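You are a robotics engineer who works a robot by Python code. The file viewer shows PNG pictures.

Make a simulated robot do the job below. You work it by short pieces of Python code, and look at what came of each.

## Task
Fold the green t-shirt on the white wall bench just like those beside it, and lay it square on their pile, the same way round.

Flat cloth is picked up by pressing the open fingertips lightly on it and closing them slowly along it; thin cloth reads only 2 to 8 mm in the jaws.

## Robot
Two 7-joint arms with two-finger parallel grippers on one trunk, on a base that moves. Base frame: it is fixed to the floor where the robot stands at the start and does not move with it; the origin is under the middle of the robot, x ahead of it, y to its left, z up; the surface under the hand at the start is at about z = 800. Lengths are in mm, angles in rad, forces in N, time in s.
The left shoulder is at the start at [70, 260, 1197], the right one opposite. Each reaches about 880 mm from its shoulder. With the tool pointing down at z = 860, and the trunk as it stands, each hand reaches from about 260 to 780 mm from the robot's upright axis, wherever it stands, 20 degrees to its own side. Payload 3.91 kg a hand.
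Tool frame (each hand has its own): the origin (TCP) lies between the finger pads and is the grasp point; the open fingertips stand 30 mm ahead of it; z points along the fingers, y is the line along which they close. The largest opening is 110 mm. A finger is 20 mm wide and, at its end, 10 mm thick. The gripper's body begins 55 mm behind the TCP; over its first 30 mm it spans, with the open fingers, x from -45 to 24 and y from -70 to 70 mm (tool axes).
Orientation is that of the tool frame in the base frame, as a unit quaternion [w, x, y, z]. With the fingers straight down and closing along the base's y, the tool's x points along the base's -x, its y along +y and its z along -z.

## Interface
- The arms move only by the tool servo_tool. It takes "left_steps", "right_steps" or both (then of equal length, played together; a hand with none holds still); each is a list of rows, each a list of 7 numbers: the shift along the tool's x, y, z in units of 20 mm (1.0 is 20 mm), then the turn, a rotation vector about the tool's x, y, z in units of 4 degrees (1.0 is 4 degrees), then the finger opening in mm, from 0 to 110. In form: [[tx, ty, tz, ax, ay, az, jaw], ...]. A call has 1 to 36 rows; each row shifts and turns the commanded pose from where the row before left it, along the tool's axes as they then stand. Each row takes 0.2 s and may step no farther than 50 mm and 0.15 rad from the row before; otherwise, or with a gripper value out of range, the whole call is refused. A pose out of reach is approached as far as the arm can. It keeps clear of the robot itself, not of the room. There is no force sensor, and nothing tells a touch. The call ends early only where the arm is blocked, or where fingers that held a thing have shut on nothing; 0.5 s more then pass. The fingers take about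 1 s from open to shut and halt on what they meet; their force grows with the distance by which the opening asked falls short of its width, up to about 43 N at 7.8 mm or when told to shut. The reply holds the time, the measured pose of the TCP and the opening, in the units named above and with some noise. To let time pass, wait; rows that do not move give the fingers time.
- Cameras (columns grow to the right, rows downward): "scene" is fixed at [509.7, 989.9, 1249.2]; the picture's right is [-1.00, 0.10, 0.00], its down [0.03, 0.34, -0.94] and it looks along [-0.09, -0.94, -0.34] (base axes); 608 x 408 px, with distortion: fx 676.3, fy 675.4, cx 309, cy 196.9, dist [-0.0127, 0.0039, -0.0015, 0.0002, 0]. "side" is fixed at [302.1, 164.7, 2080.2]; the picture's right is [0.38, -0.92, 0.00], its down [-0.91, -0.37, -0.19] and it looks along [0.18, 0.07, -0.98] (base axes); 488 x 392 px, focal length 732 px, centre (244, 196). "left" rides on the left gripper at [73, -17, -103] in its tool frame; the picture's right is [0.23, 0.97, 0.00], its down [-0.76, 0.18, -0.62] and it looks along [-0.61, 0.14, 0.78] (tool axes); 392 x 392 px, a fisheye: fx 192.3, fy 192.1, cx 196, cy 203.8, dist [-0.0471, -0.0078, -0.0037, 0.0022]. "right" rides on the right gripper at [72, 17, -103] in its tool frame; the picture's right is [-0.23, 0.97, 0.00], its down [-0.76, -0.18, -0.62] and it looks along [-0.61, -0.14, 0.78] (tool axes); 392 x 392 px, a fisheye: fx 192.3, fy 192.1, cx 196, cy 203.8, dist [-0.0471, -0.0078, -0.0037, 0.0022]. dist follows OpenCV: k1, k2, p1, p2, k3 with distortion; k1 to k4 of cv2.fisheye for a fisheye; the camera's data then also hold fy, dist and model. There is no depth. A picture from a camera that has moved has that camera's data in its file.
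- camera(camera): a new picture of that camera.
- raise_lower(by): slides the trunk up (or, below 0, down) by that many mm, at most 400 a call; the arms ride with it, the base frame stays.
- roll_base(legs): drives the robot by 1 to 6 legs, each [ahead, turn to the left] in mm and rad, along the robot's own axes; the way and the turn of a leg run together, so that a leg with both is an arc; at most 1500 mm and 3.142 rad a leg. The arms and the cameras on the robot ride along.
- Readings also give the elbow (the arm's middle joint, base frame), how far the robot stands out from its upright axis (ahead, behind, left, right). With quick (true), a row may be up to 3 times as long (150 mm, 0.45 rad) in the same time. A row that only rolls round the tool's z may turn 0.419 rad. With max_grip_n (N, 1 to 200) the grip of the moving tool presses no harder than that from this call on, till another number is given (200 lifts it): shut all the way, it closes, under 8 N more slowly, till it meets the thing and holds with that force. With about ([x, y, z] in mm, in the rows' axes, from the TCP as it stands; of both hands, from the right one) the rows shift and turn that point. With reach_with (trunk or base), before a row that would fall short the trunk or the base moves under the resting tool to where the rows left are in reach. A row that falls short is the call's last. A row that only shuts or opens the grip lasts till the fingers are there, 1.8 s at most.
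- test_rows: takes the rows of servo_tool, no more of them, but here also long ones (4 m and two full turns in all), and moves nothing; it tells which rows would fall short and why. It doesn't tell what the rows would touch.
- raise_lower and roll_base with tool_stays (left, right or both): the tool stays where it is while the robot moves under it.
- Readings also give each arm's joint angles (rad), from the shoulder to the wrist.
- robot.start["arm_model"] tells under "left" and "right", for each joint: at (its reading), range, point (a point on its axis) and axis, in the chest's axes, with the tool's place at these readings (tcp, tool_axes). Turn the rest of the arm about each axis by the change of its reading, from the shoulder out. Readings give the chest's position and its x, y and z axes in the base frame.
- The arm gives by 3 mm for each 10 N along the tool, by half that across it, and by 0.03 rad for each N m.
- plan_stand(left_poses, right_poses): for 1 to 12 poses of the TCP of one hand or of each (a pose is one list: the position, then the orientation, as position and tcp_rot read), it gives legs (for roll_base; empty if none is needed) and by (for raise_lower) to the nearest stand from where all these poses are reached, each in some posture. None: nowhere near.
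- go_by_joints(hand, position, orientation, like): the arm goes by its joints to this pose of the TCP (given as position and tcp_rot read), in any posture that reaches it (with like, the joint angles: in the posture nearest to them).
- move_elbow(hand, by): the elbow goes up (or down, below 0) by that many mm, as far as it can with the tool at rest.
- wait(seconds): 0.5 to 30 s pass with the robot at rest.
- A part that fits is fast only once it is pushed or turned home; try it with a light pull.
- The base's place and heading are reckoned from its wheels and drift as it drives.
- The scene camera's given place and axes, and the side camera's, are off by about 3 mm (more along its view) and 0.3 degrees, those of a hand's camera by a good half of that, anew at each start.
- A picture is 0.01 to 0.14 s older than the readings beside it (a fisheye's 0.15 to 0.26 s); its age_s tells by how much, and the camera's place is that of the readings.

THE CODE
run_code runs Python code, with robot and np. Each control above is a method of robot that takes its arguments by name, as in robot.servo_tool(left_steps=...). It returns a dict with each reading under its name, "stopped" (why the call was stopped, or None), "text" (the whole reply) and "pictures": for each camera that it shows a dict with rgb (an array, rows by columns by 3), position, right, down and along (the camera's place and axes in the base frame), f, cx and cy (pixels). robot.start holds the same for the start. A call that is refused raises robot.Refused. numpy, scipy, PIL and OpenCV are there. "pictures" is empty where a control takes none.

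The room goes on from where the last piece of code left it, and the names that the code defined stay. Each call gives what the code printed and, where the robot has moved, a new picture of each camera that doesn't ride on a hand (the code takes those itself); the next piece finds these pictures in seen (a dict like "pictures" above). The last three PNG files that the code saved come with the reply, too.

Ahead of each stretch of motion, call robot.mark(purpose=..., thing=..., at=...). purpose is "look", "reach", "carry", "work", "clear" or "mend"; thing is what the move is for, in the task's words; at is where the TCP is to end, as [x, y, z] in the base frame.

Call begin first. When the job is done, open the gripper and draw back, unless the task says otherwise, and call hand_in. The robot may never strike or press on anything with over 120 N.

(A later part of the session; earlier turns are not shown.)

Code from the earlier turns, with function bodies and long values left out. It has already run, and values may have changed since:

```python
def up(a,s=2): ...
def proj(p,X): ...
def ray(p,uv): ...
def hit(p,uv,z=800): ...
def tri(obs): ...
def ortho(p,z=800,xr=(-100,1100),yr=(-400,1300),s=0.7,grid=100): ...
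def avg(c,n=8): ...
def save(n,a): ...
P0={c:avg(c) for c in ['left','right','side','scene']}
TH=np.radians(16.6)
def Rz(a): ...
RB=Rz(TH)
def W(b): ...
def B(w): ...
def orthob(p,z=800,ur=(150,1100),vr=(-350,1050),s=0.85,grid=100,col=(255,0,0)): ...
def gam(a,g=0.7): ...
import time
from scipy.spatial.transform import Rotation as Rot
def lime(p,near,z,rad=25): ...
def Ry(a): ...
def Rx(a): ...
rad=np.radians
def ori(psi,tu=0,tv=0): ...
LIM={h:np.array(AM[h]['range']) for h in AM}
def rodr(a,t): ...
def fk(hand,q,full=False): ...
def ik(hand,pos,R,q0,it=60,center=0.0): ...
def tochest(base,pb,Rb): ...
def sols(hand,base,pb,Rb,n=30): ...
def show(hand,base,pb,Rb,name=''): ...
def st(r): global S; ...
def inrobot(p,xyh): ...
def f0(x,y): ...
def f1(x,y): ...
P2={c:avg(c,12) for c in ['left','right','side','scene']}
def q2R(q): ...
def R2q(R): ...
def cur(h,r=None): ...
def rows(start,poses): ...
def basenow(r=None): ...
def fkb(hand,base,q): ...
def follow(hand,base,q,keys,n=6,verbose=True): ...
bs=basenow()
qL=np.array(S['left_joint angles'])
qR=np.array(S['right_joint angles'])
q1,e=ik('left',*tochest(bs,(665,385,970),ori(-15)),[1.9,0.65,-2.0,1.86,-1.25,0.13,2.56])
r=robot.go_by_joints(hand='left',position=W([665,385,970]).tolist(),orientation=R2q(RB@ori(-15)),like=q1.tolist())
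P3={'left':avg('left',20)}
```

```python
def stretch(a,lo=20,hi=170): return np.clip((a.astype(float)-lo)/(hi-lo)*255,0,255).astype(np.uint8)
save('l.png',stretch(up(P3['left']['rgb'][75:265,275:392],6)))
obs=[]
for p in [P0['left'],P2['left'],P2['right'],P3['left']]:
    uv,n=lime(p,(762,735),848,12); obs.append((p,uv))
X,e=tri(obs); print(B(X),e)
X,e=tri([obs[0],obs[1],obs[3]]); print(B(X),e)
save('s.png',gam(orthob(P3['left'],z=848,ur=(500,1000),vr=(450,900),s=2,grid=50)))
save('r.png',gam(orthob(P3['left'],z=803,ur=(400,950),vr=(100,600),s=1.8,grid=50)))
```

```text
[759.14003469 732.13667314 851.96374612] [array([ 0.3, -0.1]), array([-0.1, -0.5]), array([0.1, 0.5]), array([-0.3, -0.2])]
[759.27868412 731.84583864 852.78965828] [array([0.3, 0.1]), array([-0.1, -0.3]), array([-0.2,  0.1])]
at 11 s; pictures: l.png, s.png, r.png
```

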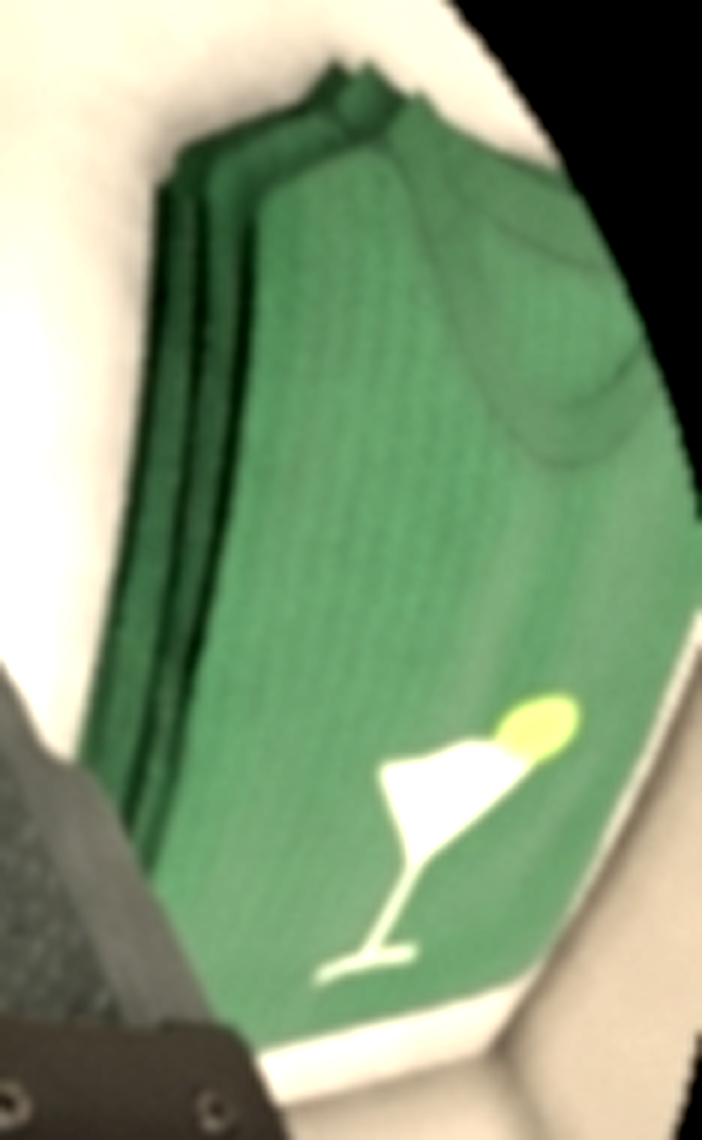

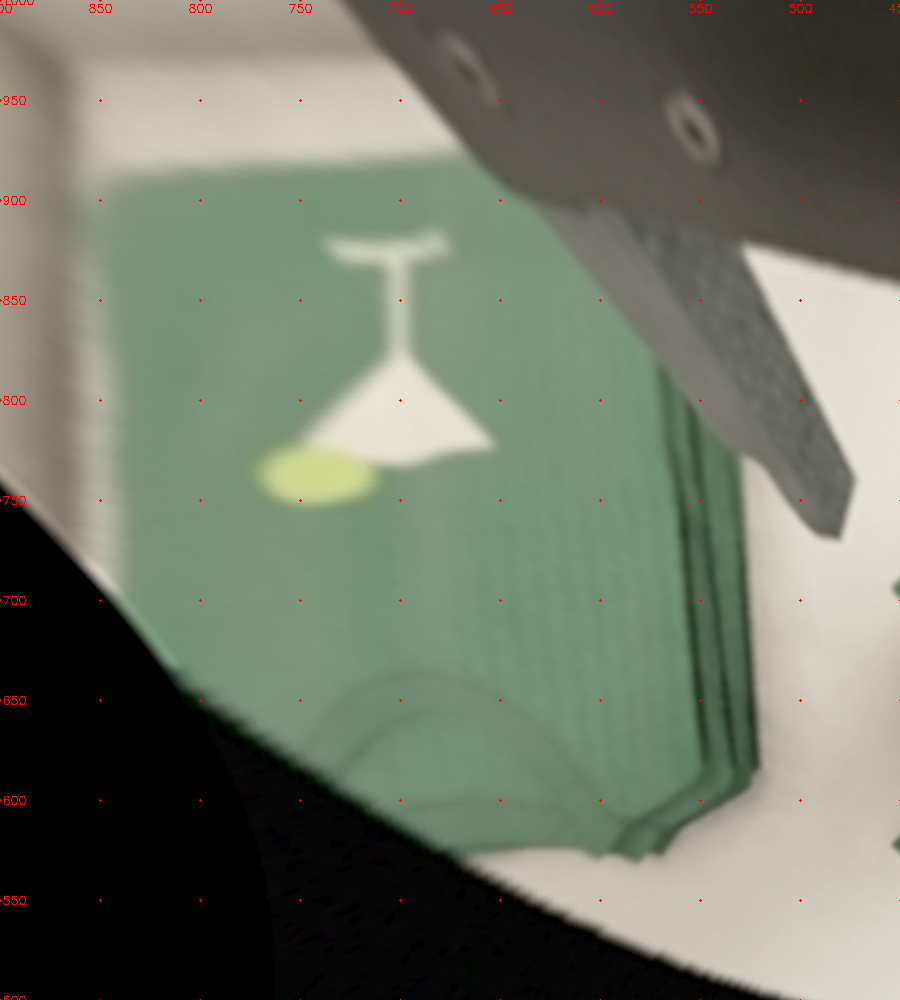

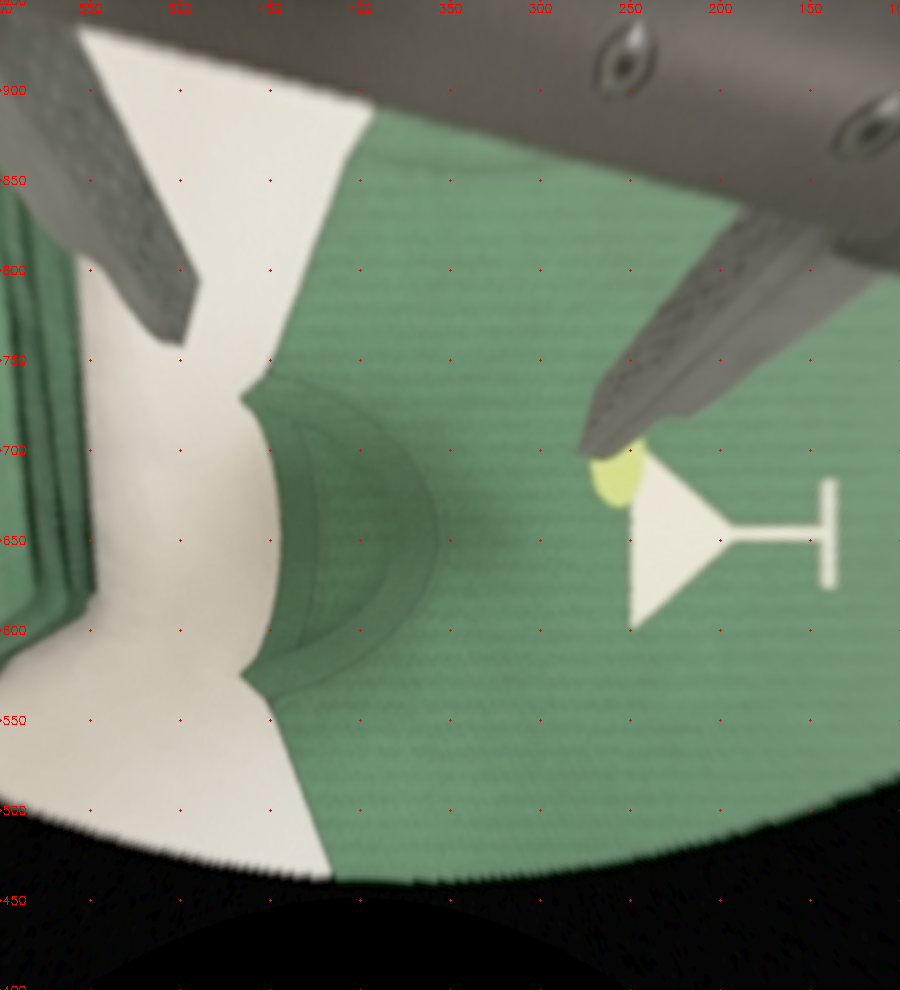

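```python
from scipy.interpolate import PchipInterpolator
CMD={'left':(np.array([665,385,970.]),ori(-15),110.),'right':cur('right')+(110.,)}
def path(h,keys,n,ease=True,ts=None):
    "keys: (pos,R,jaw); smooth path from the commanded pose, n rows"
    K=[CMD[h]]+[(np.array(p,float),R,float(j)) for p,R,j in keys]
    Pn=np.array([k[0] for k in K]); J=np.array([k[2] for k in K])
    rv=[Rot.from_matrix(K[i+1][1]@K[i][1].T).as_rotvec() for i in range(len(K)-1)]
    if ts is None:
        d=np.array([max(np.linalg.norm(Pn[i+1]-Pn[i]),300*np.linalg.norm(rv[i]),1e-3) for i in range(len(K)-1)]); ts=np.cumsum(d)/d.sum()
    T=np.r_[0,ts]; f=PchipInterpolator(T,Pn) if len(K)>2 else (lambda t:Pn[0]+(Pn[1]-Pn[0])*t)
    s=np.arange(1,n+1)/n
    if ease:
        g=np.linspace(0,1,401); vel=np.clip(np.minimum(g,1-g)/0.22,0.15,1); c=np.r_[0,np.cumsum((vel[1:]+vel[:-1])/2)]; s=np.interp(s,g,c/c[-1])
    out=[]; jl=J[0]
    for t in s:
        i=min(np.searchsorted(T,t,side='right')-1,len(K)-2); a=(t-T[i])/(T[i+1]-T[i])
        j=J[i]+(J[i+1]-J[i])*a
        if abs(j-jl)>=3.2 and abs(J[-1]-j)>=3.2 or t>0.9999: jl=j
        out.append((np.array(f(t)),Rot.from_rotvec(rv[i]*a).as_matrix()@K[i][1],round(jl,2)))
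    return out
def args(PP): return {h+'_steps':rows(CMD[h][:2],PP[h]) for h in PP}
def test(PP):
    a=args(PP)
    for k,v in a.items():
        v=np.array(v); print(k,len(v),'max step %.1f mm %.3f rad'%(np.linalg.norm(v[:,:3],axis=1).max()*20,np.linalg.norm(v[:,3:6],axis=1).max()*rad(4)))
    t=robot.test_rows(**a)['text']; print(t); return t.startswith('every row')
def run(PP,**kw):
    r=robot.servo_tool(**args(PP),**kw)
    for h in PP: CMD[h]=PP[h][-1]
    st(r)
    for h in PP:
        p,R=cur(h); print('  ',h,'err',(p-CMD[h][0]).round(1),np.degrees(Rot.from_matrix(R@CMD[h][1].T).as_rotvec()).round(1))
    if r['stopped'] or 'short' in r['text']: print(r['text'])
    return r
PP={'left':path('left',[((770,405,905),ori(-80),62),((788,408,852),ori(-90),56)],18),
    'right':path('right',[((755,-190,925),ori(-82),62),((787,-220,852),ori(-90),56)],18)}
if test(PP):
    run(PP)
    P4={c:avg(c,8) for c in ['left','right']}
    save('l.png',gam(up(P4['left']['rgb'],2.5),0.7)); save('r.png',gam(up(P4['right']['rgb'],2.5),0.7))
    save('s.png',np.hstack([gam(orthob(P4['left'],z=803,ur=(660,920),vr=(300,520),s=2.5,grid=50)),gam(orthob(P4['right'],z=803,ur=(660,920),vr=(-330,-110),s=2.5,grid=50))]))
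```

```text
left_steps 18 max step 20.1 mm 0.094 rad
right_steps 18 max step 44.6 mm 0.118 rad
every row is in reach
t 15.7 stopped None base [149.1 104.3] -0.8 chest z 1196.9
  left [787.9 407.8 851.9] jaw 55.9 el [ 580.  483. 1215.] q [ 1.67  0.41 -2.22  1.12 -1.04  0.34  0.78]
  right [ 786.5 -220.5  852. ] jaw 55.9 el [ 573. -283. 1213.] q [ 1.67  0.39 -2.24  1.08 -1.04  0.37 -2.39]
   left err [-0.1 -0.2 -0.1] [ 0.   0.2 -0.1]
   right err [-0.5 -0.5  0. ] [ 0.   0.2 -0.1]
at 16 s; pictures: scene, side, l.png, r.png, s.png
```

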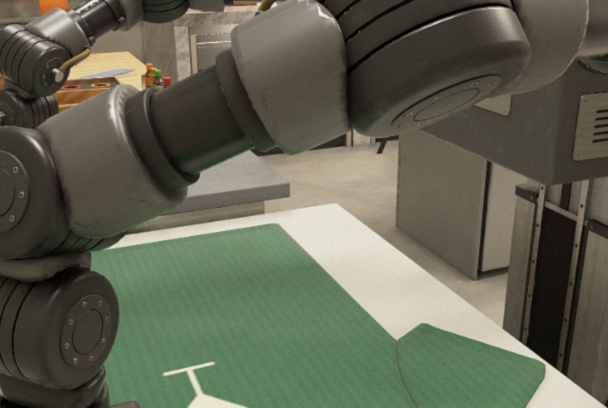

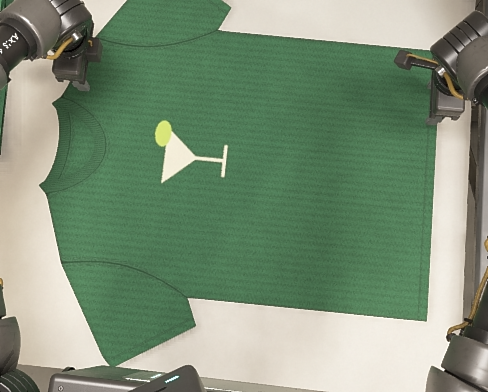

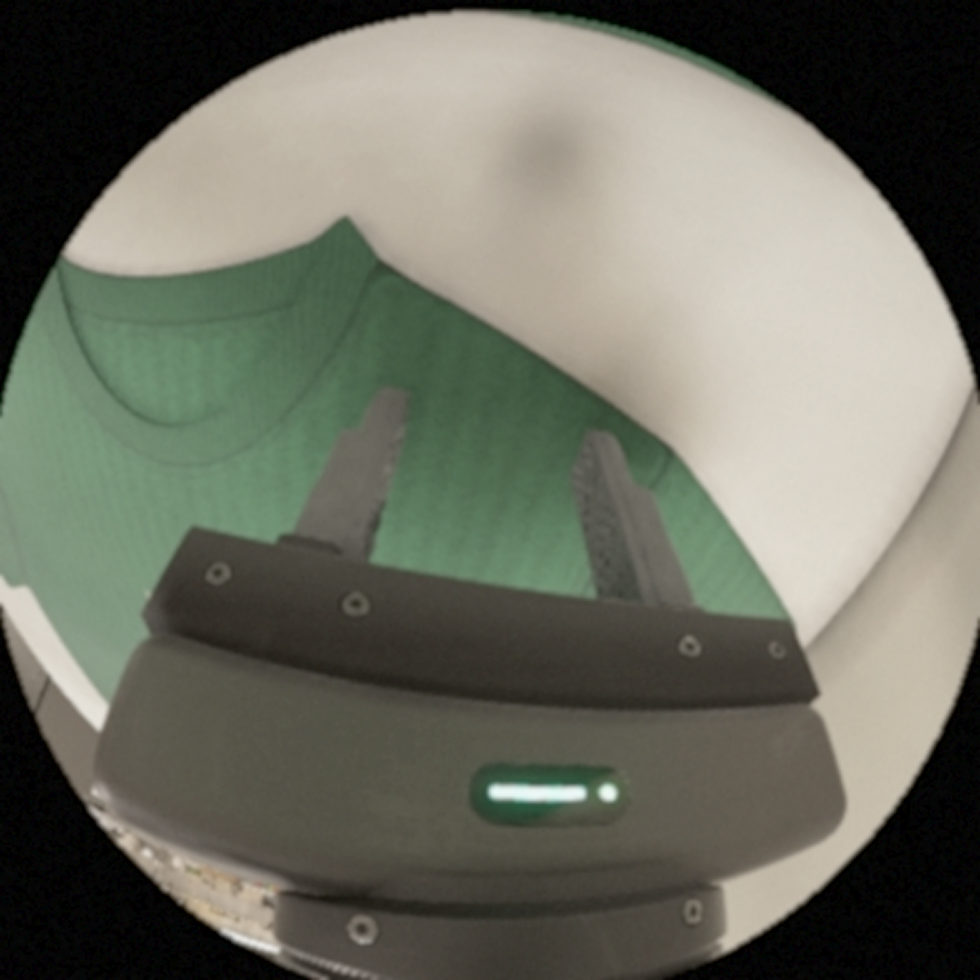

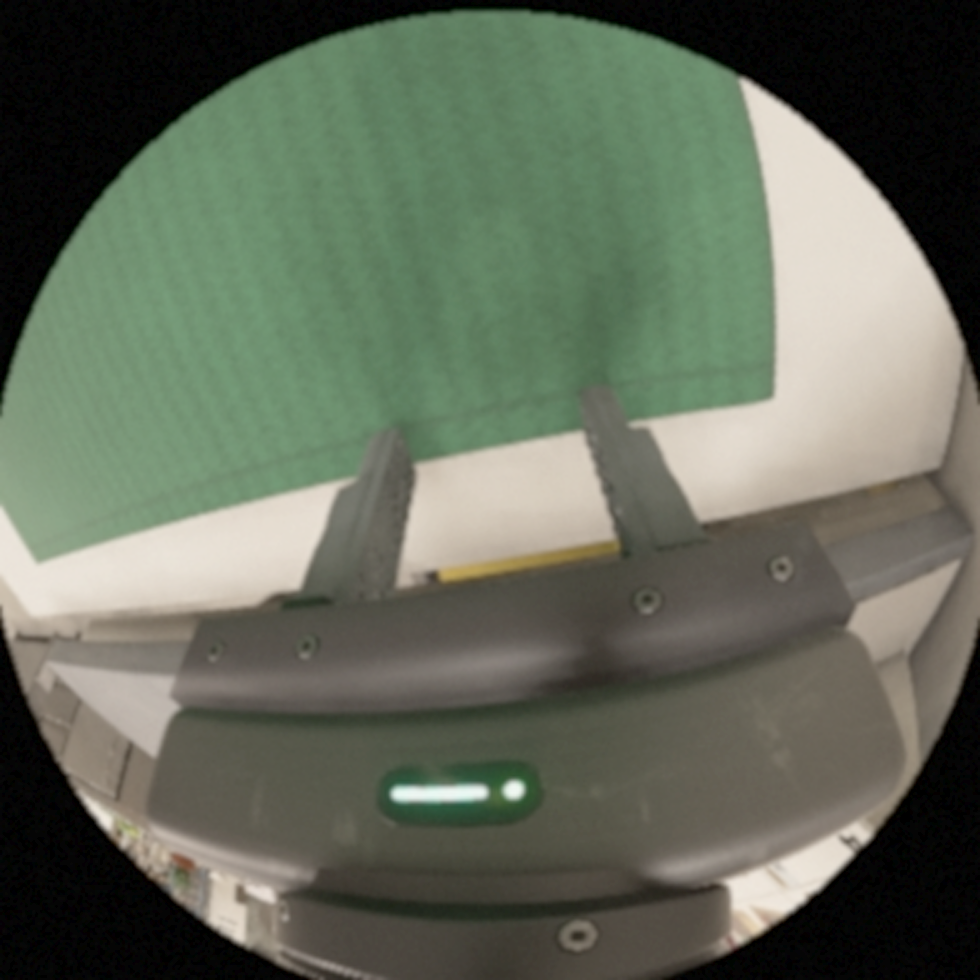

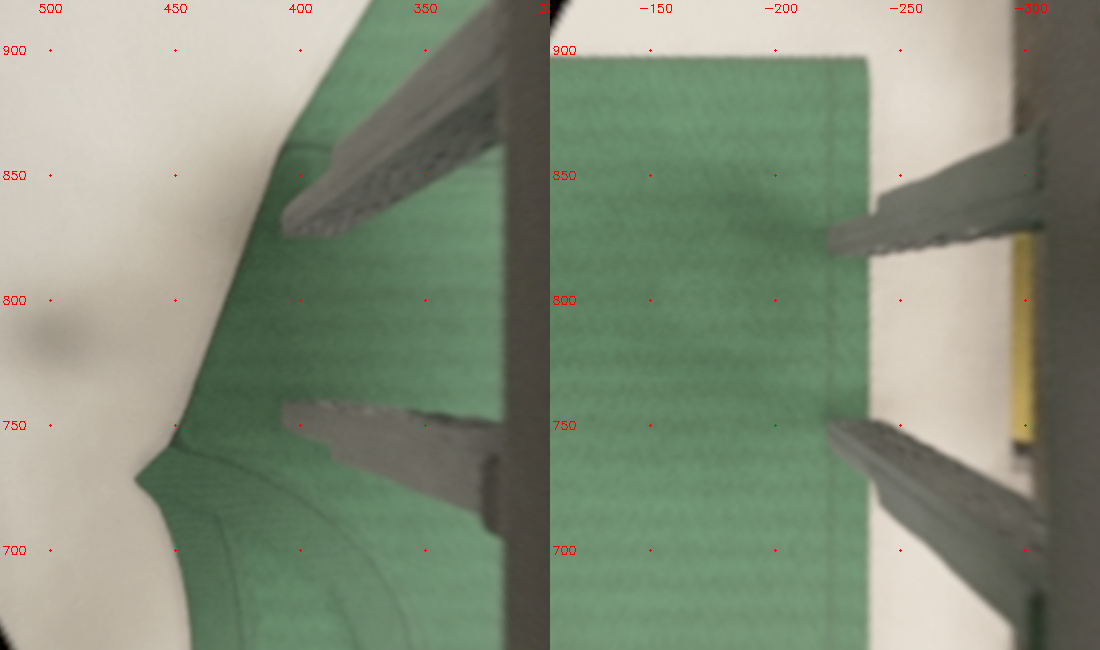

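```python
PP={'left':path('left',[((788,408,831),ori(-90),56)],5),'right':path('right',[((787,-220,831),ori(-90),56)],5)}
run(PP)
P5={c:avg(c,4) for c in ['left','right']}
save('l.png',np.hstack([gam(up(P5[c]['rgb'][100:260,110:290],3.5),0.7) for c in P5]))
```

```text
t 17.1 stopped None base [149.1 104.3] -0.8 chest z 1197.4
  left [788.3 407.7 833.1] jaw 55.9 el [ 582.  479. 1201.] q [ 1.63  0.39 -2.23  1.08 -1.02  0.33  0.78]
  right [ 786.1 -220.4  831.9] jaw 55.9 el [ 574. -282. 1193.] q [ 1.61  0.38 -2.19  1.03 -1.05  0.33 -2.43]
   left err [ 0.3 -0.3  2.1] [ 0.  0. -0.]
   right err [-0.9 -0.4  0.9] [ 0.1  0.1 -0.1]
at 17 s; pictures: scene, side, l.png
```

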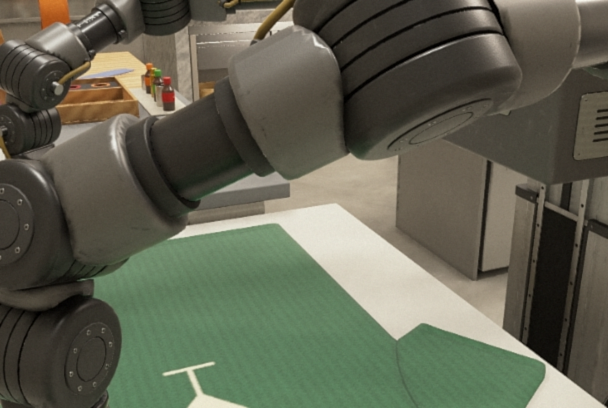

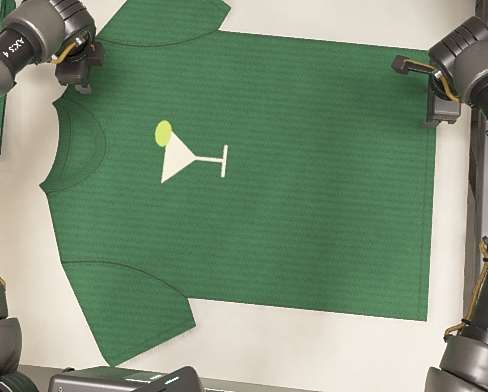

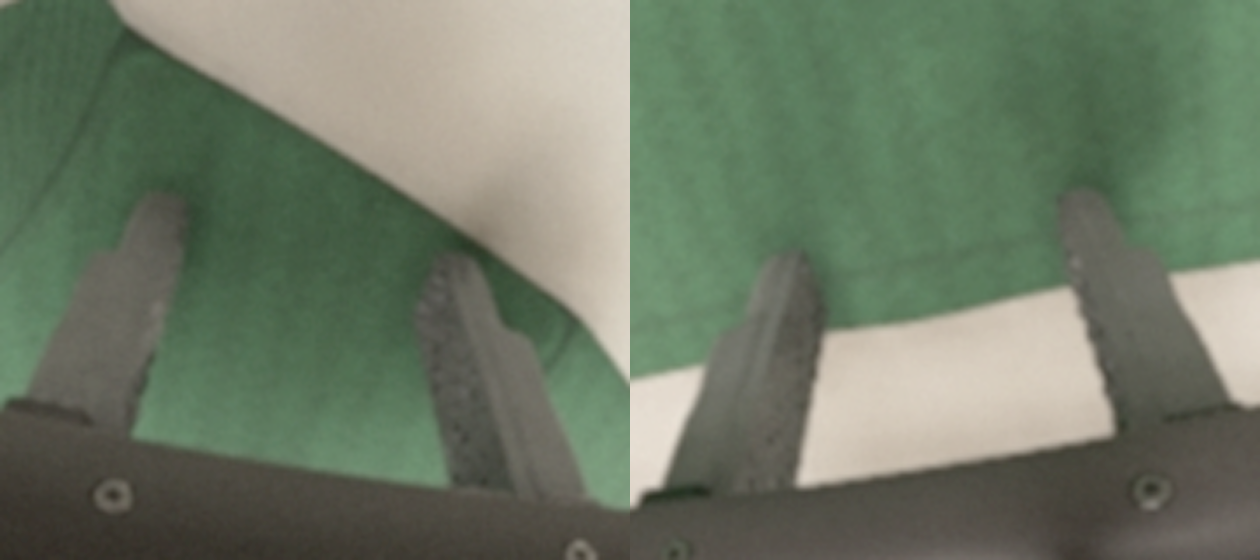

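```python
js=[52,47,42,37,32,27,22,17,13,0]
PP={'left':[(np.array([788,408,831.]),ori(-90),j) for j in js],'right':[(np.array([787,-220,830.]),ori(-90),j) for j in js]}
run(PP)
def hands(n=4,crop=None,s=2.2,name='l.png'):
    Pc={c:avg(c,n) for c in ['left','right']}
    save(name,np.hstack([gam(up(Pc[c]['rgb'] if crop is None else Pc[c]['rgb'][crop[0]:crop[1],crop[2]:crop[3]],s),0.7) for c in Pc])); return Pc
P5=hands(crop=(60,280,90,310),s=3.2)
```

```text
t 25.1 stopped None base [149.1 104.3] -0.8 chest z 1197.2
  left [788.  407.2 833.3] jaw 4.9 el [ 582.  480. 1201.] q [ 1.63  0.4  -2.22  1.09 -1.02  0.33  0.78]
  right [ 785.8 -219.7  831.9] jaw 4.4 el [ 574. -285. 1194.] q [ 1.61  0.39 -2.18  1.04 -1.05  0.32 -2.43]
   left err [-0.  -0.8  2.3] [ 0.2 -0.  -0.2]
   right err [-1.2  0.3  1.9] [ 0.2 -0.3  0.1]
at 25 s; pictures: scene, side, l.png
```

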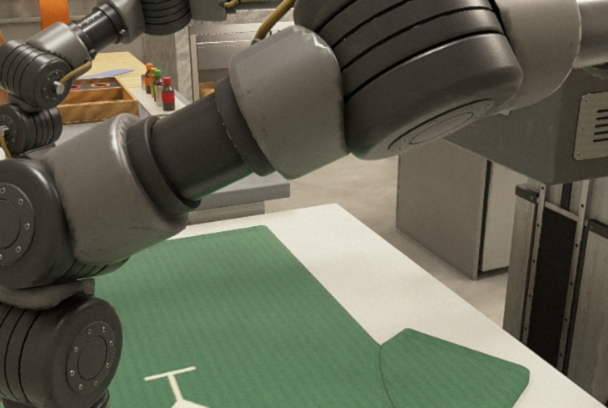

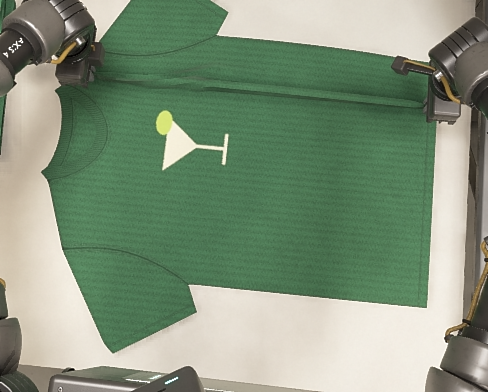

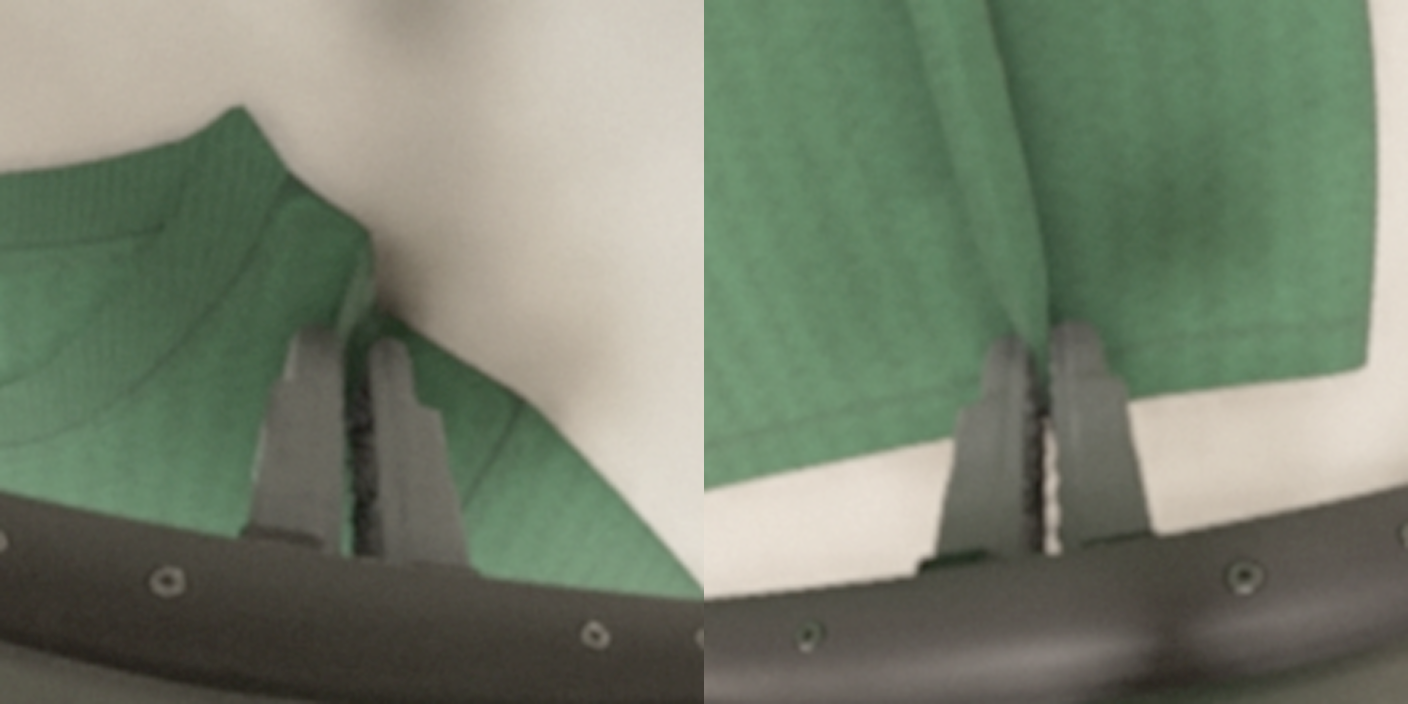

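```python
save('s0.png',orthob(avg('side',4),z=803,ur=(200,1100),vr=(-350,650),s=1.0))
robot.mark(purpose='work',thing='green t-shirt',at=W([930,410,1360]).round().tolist())
r=robot.raise_lower(by=200); st(r)
for h in CMD: CMD[h]=(cur(h)[0],CMD[h][1],0.)
P6=hands(s=2)
```

```text
t 28.0 stopped None base [149.1 104.3] -0.8 chest z 1396.3
  left [ 788.6  407.4 1030.3] jaw 4.9 el [ 582.  481. 1397.] q [ 1.62  0.4  -2.2   1.08 -1.04  0.31  0.76]
  right [ 786.8 -220.2 1028.6] jaw 4.2 el [ 574. -285. 1392.] q [ 1.61  0.39 -2.18  1.04 -1.05  0.32 -2.43]
at 29 s; pictures: scene, side, s0.png, l.png
```

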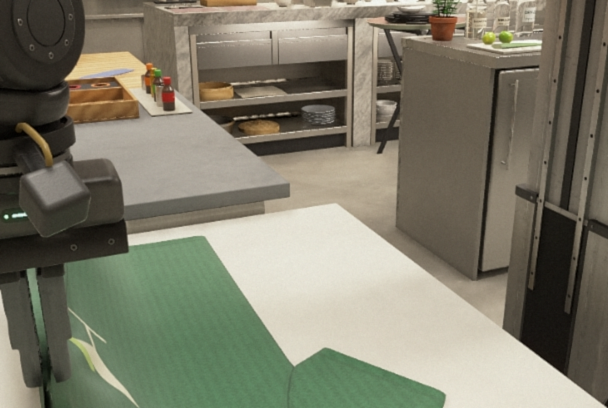

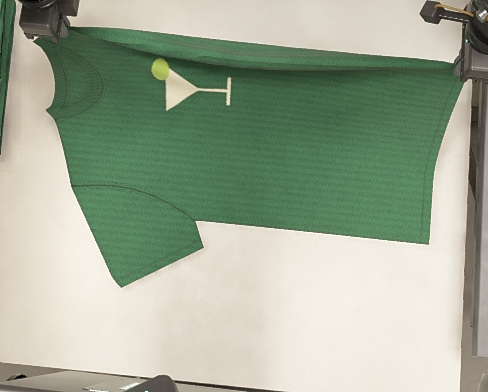

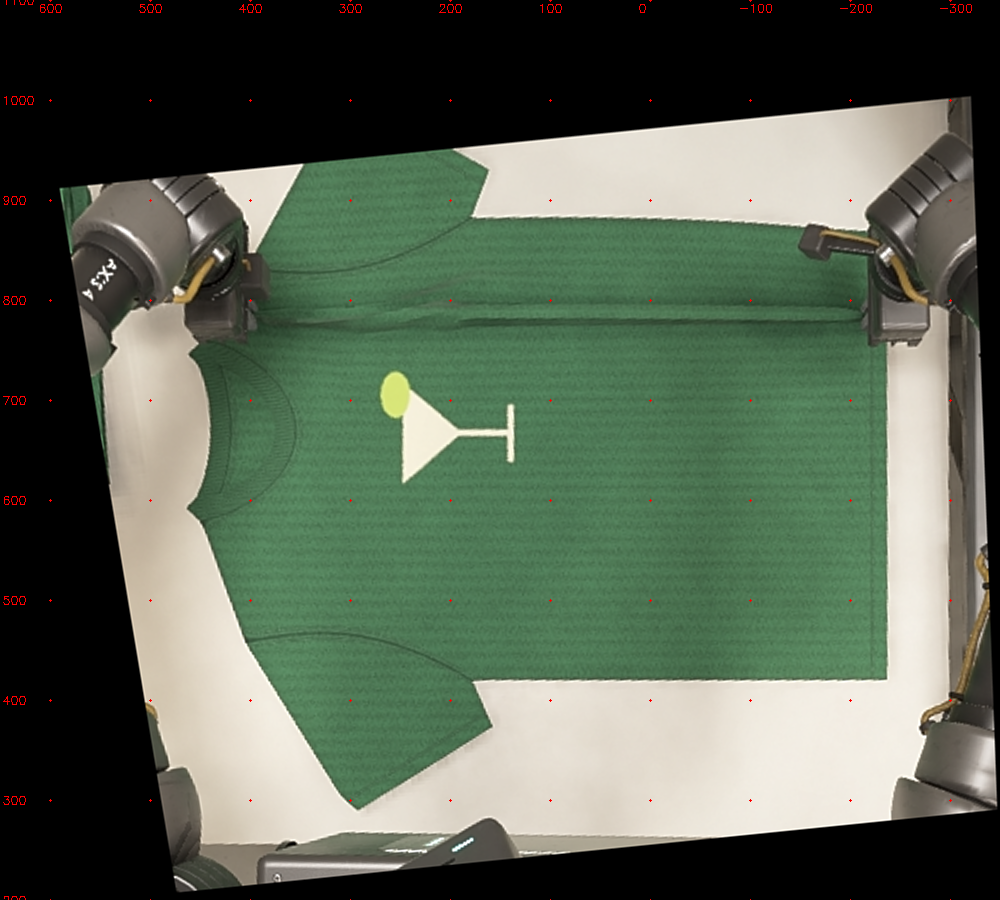

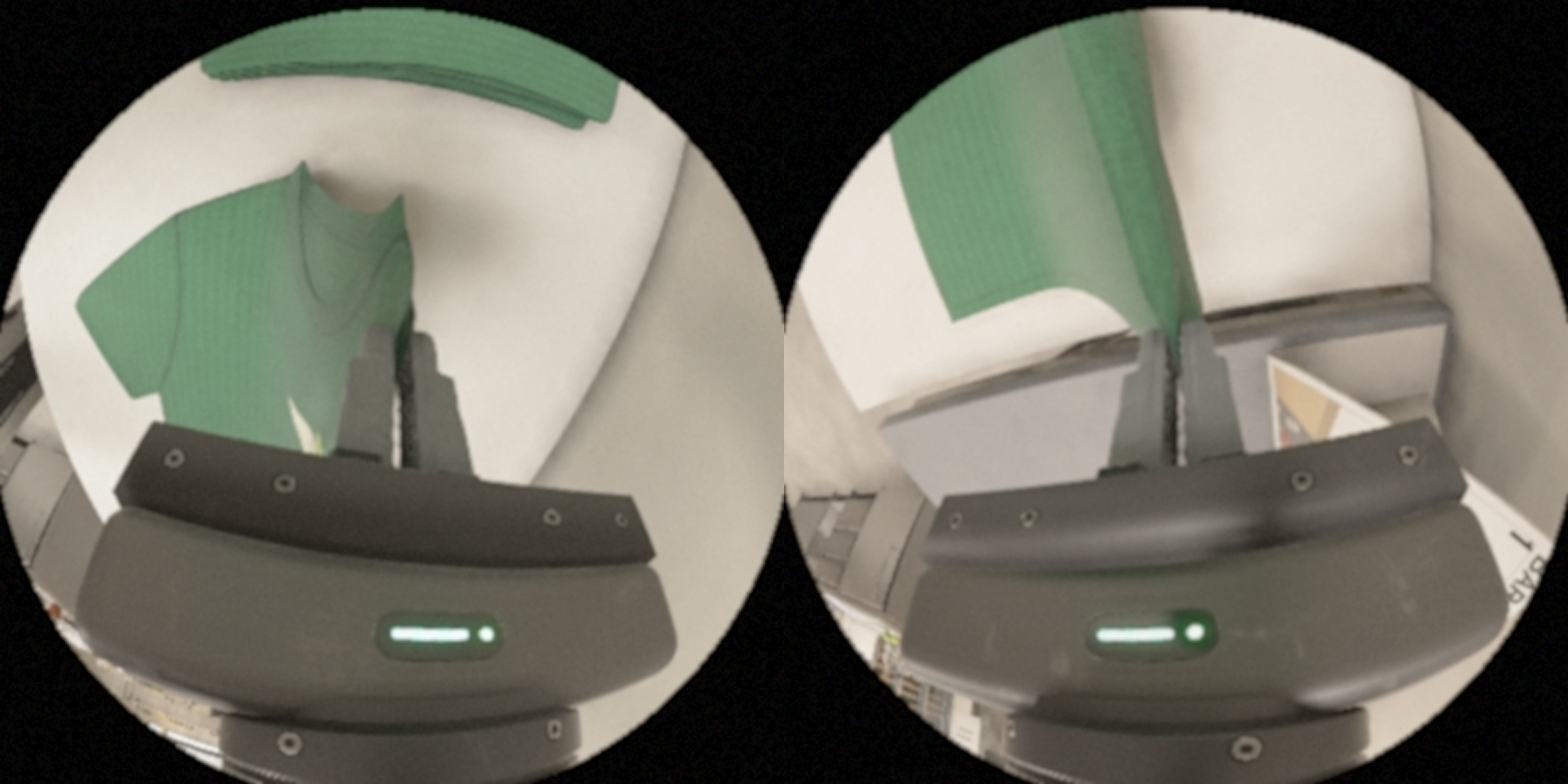

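```python
save('p.png',stretch(up(avg('left',12)['rgb'][0:80,90:320],6),30,170))
VL,VR=409.,-221.5
def both(keys,n,**kw):
    return {'left':path('left',[((u,VL,z),ori(-90,t),j) for u,z,t,j in keys],n,**kw),'right':path('right',[((u,VR,z),ori(-90,t),j) for u,z,t,j in keys],n,**kw)}
for uf,tf in ((390,25),(390,35),(375,30)):
    K=[(830,1220,45,0),(935,1365,55,0),(660,1090,40,0),(uf,826,tf,0)]
    print(uf,tf,robot.test_rows(left_steps=rows(CMD['left'][:2],[((u,VL,z),ori(-90,t),j) for u,z,t,j in K]),right_steps=rows(CMD['right'][:2],[((u,VR,z),ori(-90,t),j) for u,z,t,j in K]))['text'])
PP=both([(835,1230,50,0)],12)
if test(PP): run(PP); P6=hands(s=2)
```

```text
390 25 right hand would fall short: row 4 (row 4: joint 3, 7 at its end (1 is at the shoulder); short by 139.0 mm and 0.087 rad; another posture of the arm reaches the last pose; with reach_with the robot looks for a place from which the rows are in reach)
390 35 right hand would fall short: row 4 (row 4: joint 7 at its end (1 is at the shoulder); short by 220.0 mm and 0.035 rad; another posture of the arm reaches the last pose; with reach_with the robot looks for a place from which the rows are in reach)
375 30 right hand would fall short: row 4 (row 4: joint 7 at its end (1 is at the shoulder); short by 196.0 mm and 0.087 rad; another posture of the arm reaches the last pose; with reach_with the robot looks for a place from which the rows are in reach)
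left_steps 12 max step 21.8 mm 0.093 rad
right_steps 12 max step 22.0 mm 0.093 rad
every row is in reach
t 31.6 stopped None base [149.1 104.3] -0.8 chest z 1396.7
  left [ 834.8  409.7 1230.3] jaw 4.2 el [ 504.  599. 1483.] q [ 1.92  0.76 -2.08  1.8  -0.76 -0.55  0.91]
  right [ 834.9 -221.7 1231. ] jaw 4.2 el [ 492. -407. 1475.] q [ 1.89  0.77 -2.03  1.76 -0.76 -0.52 -2.29]
   left err [-0.2  0.7  0.3] [-0.  -0.1 -0.3]
   right err [-0.1 -0.2  1. ] [ 0.3 -0.1  0.1]
at 33 s; pictures: scene, side, p.png, l.png
```

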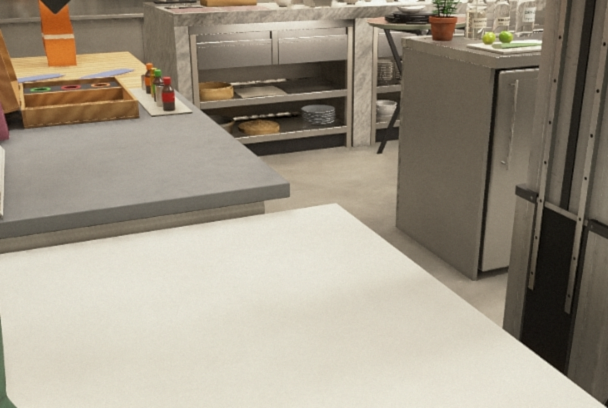

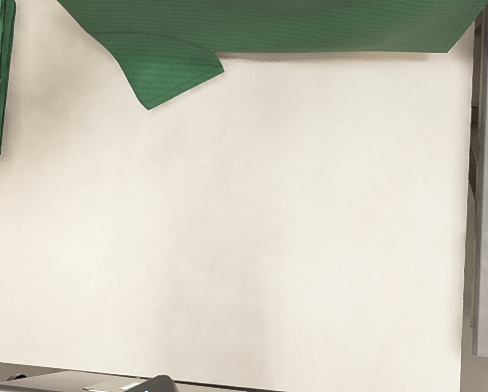

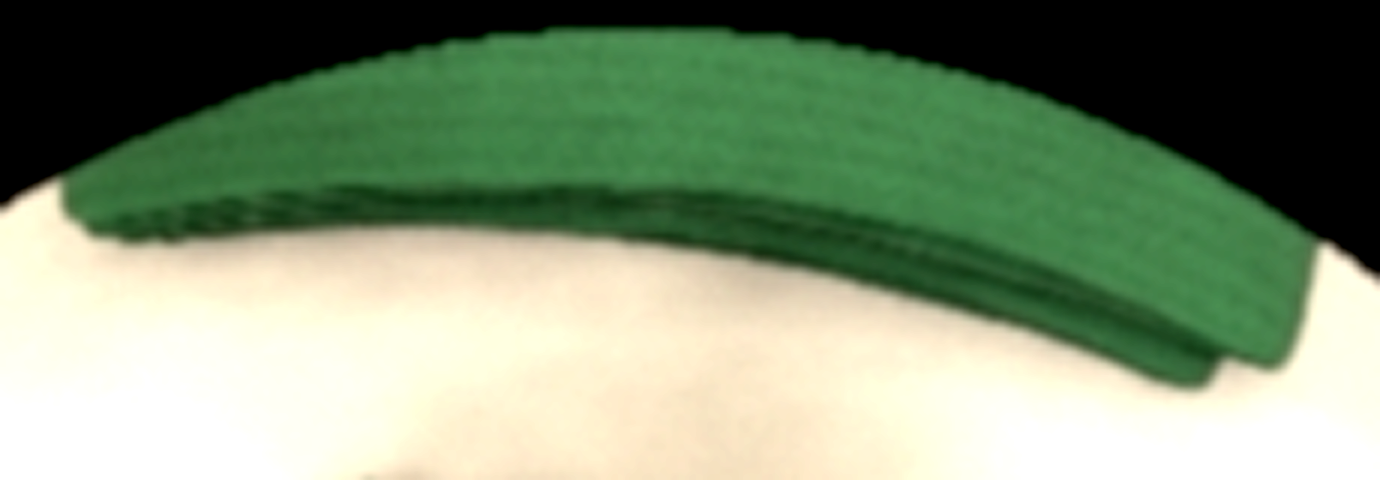

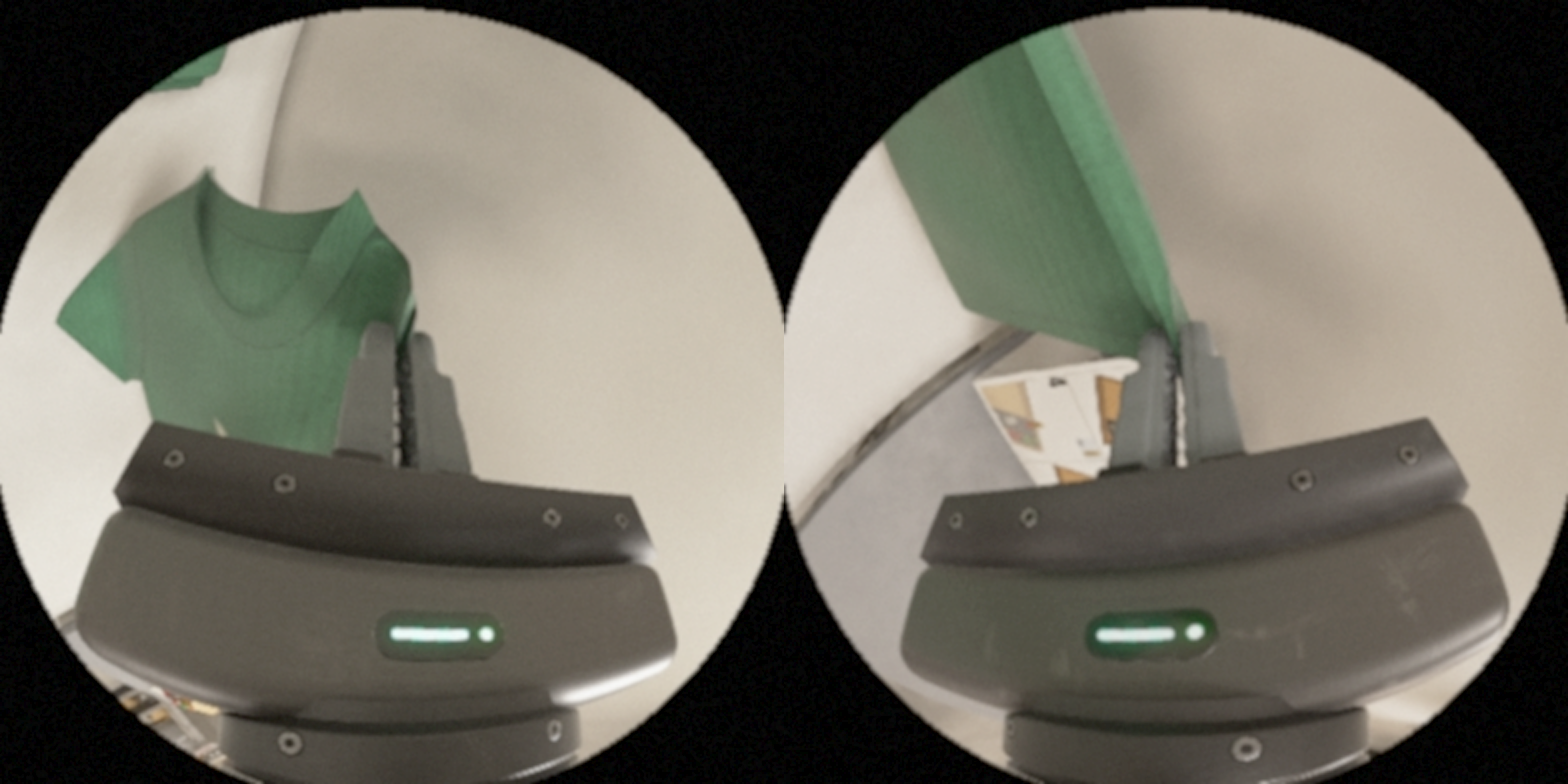

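```python
def tk(K,hs=('left','right')):
    V={'left':VL,'right':VR}
    return robot.test_rows(**{h+'_steps':rows(CMD[h][:2],[((u,V[h],z),ori(-90,t),j) for u,z,t,j in K]) for h in hs})['text'][:200]
for t0,t1,t2,tf in ((50,20,0,0),(50,20,0,25),(40,10,5,20),(50,30,15,15),(50,40,30,25),(30,0,0,25),(55,55,50,40)):
    K=[(935,1365,t0,0),(750,1185,t1,0),(570,1005,t2,0),(480,915,(t2+tf)/2,0),(420,855,tf,0),(390,826,tf,0)]
    print((t0,t1,t2,tf),tk(K))
```

```text
(50, 20, 0, 0) every row is in reach
(50, 20, 0, 25) right hand would fall short: row 5, 6 (row 5: joint 3, 7 at its end (1 is at the shoulder); short by 9.0 mm and 0.017 rad; another posture of the arm reaches the last pose; with reach_with the robot l
(40, 10, 5, 20) every row is in reach
(50, 30, 15, 15) every row is in reach
(50, 40, 30, 25) right hand would fall short: row 5, 6 (row 5: joint 3, 7 at its end (1 is at the shoulder); short by 33.0 mm and 0.0 rad; another posture of the arm reaches the last pose; with reach_with the robot lo
(30, 0, 0, 25) right hand would fall short: row 5, 6 (row 5: joint 3, 7 at its end (1 is at the shoulder); short by 9.0 mm and 0.017 rad; another posture of the arm reaches the last pose; with reach_with the robot l
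(55, 55, 50, 40) right hand would fall short: row 3, 4, 5, 6 (row 3: joint 7 at its end (1 is at the shoulder); short by 94.0 mm and 0.035 rad; another posture of the arm reaches the last pose; with reach_with the rob
at 33 s; pictures: scene, side
```

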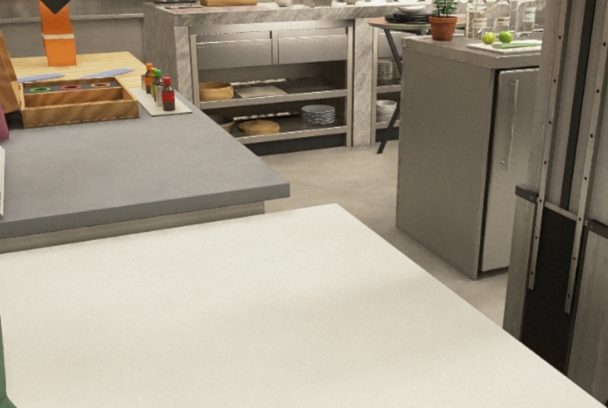

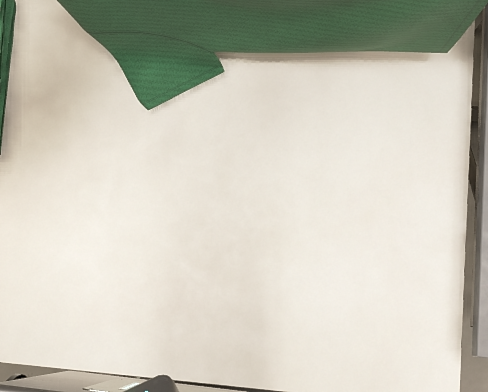

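```python
PP=both([(935,1360,42,0)],9)
if test(PP):
    run(PP); time.sleep(1.5); P7=hands(s=2)
```

```text
left_steps 9 max step 23.2 mm 0.020 rad
right_steps 9 max step 23.2 mm 0.020 rad
every row is in reach
t 35.3 stopped None base [149.1 104.3] -0.8 chest z 1396.3
  left [ 934.5  409.2 1361. ] jaw 4.2 el [ 540.  503. 1545.] q [ 2.05  0.47 -2.04  1.1  -0.95  0.04  0.7 ]
  right [ 934.9 -222.1 1360.9] jaw 4.2 el [ 536. -304. 1540.] q [ 2.03  0.45 -2.02  1.04 -0.95  0.05 -2.48]
   left err [-0.5  0.2  1. ] [-0.  -0.  -0.2]
   right err [-0.1 -0.6  0.9] [ 0.1 -0.2 -0.2]
at 37 s; pictures: scene, side, l.png
```

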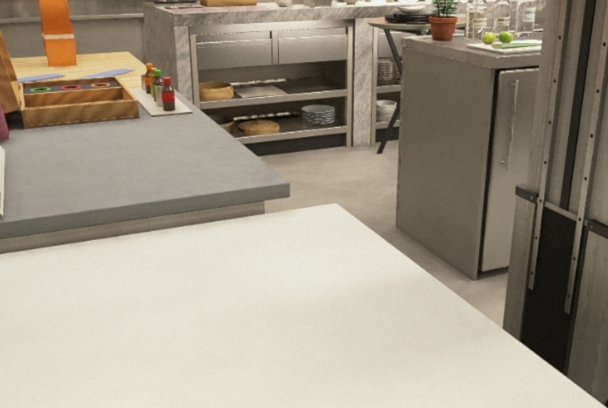

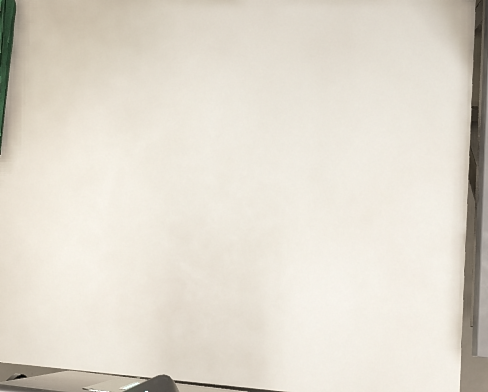

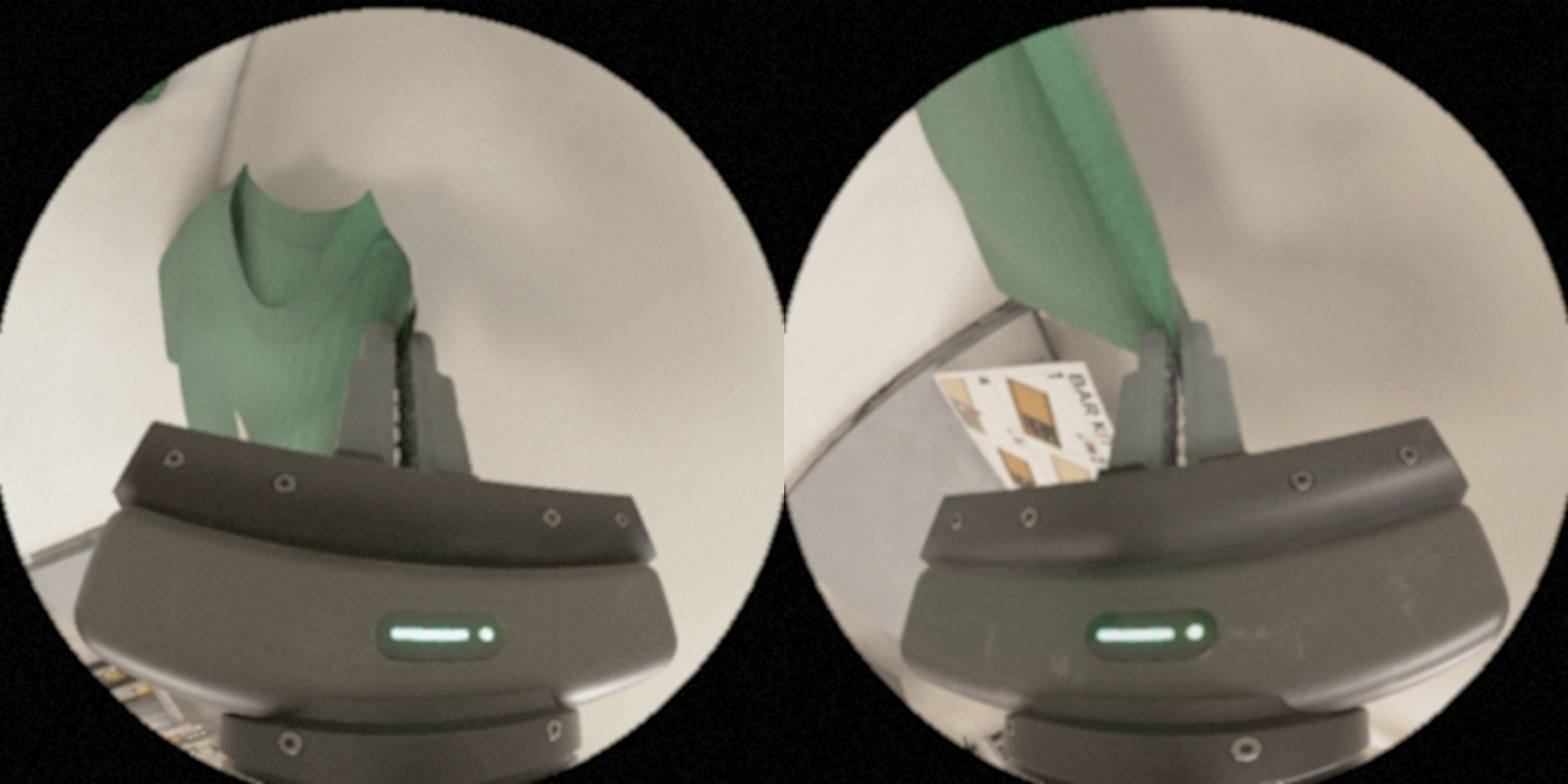

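```python
robot.mark(purpose='work',thing='green t-shirt',at=W([388,409,834]).round().tolist())
PP=both([(922,1318,38,0),(800,1203,24,0),(690,1100,14,0)],16)
if test(PP):
    run(PP); P7=hands(s=2)
    save('s.png',orthob(avg('side',4),z=803,ur=(200,1100),vr=(-350,650),s=1.0))
```

```text
left_steps 16 max step 30.4 mm 0.042 rad
right_steps 16 max step 30.4 mm 0.042 rad
every row is in reach
t 40.4 stopped None base [149.1 104.3] -0.8 chest z 1397.1
  left [ 689.5  410.  1100.6] jaw 3.9 el [ 515.  596. 1449.] q [ 1.8   0.75 -2.09  1.92 -1.08 -0.19  1.13]
  right [ 689.6 -221.6 1100.5] jaw 4.2 el [ 503. -402. 1446.] q [ 1.79  0.75 -2.07  1.87 -1.07 -0.17 -2.06]
   left err [-0.5  1.   0.6] [ 0.1 -0.4 -0.1]
   right err [-0.4 -0.1  0.5] [ 0.2 -0.1 -0.2]
at 41 s; pictures: scene, side, l.png, s.png
```

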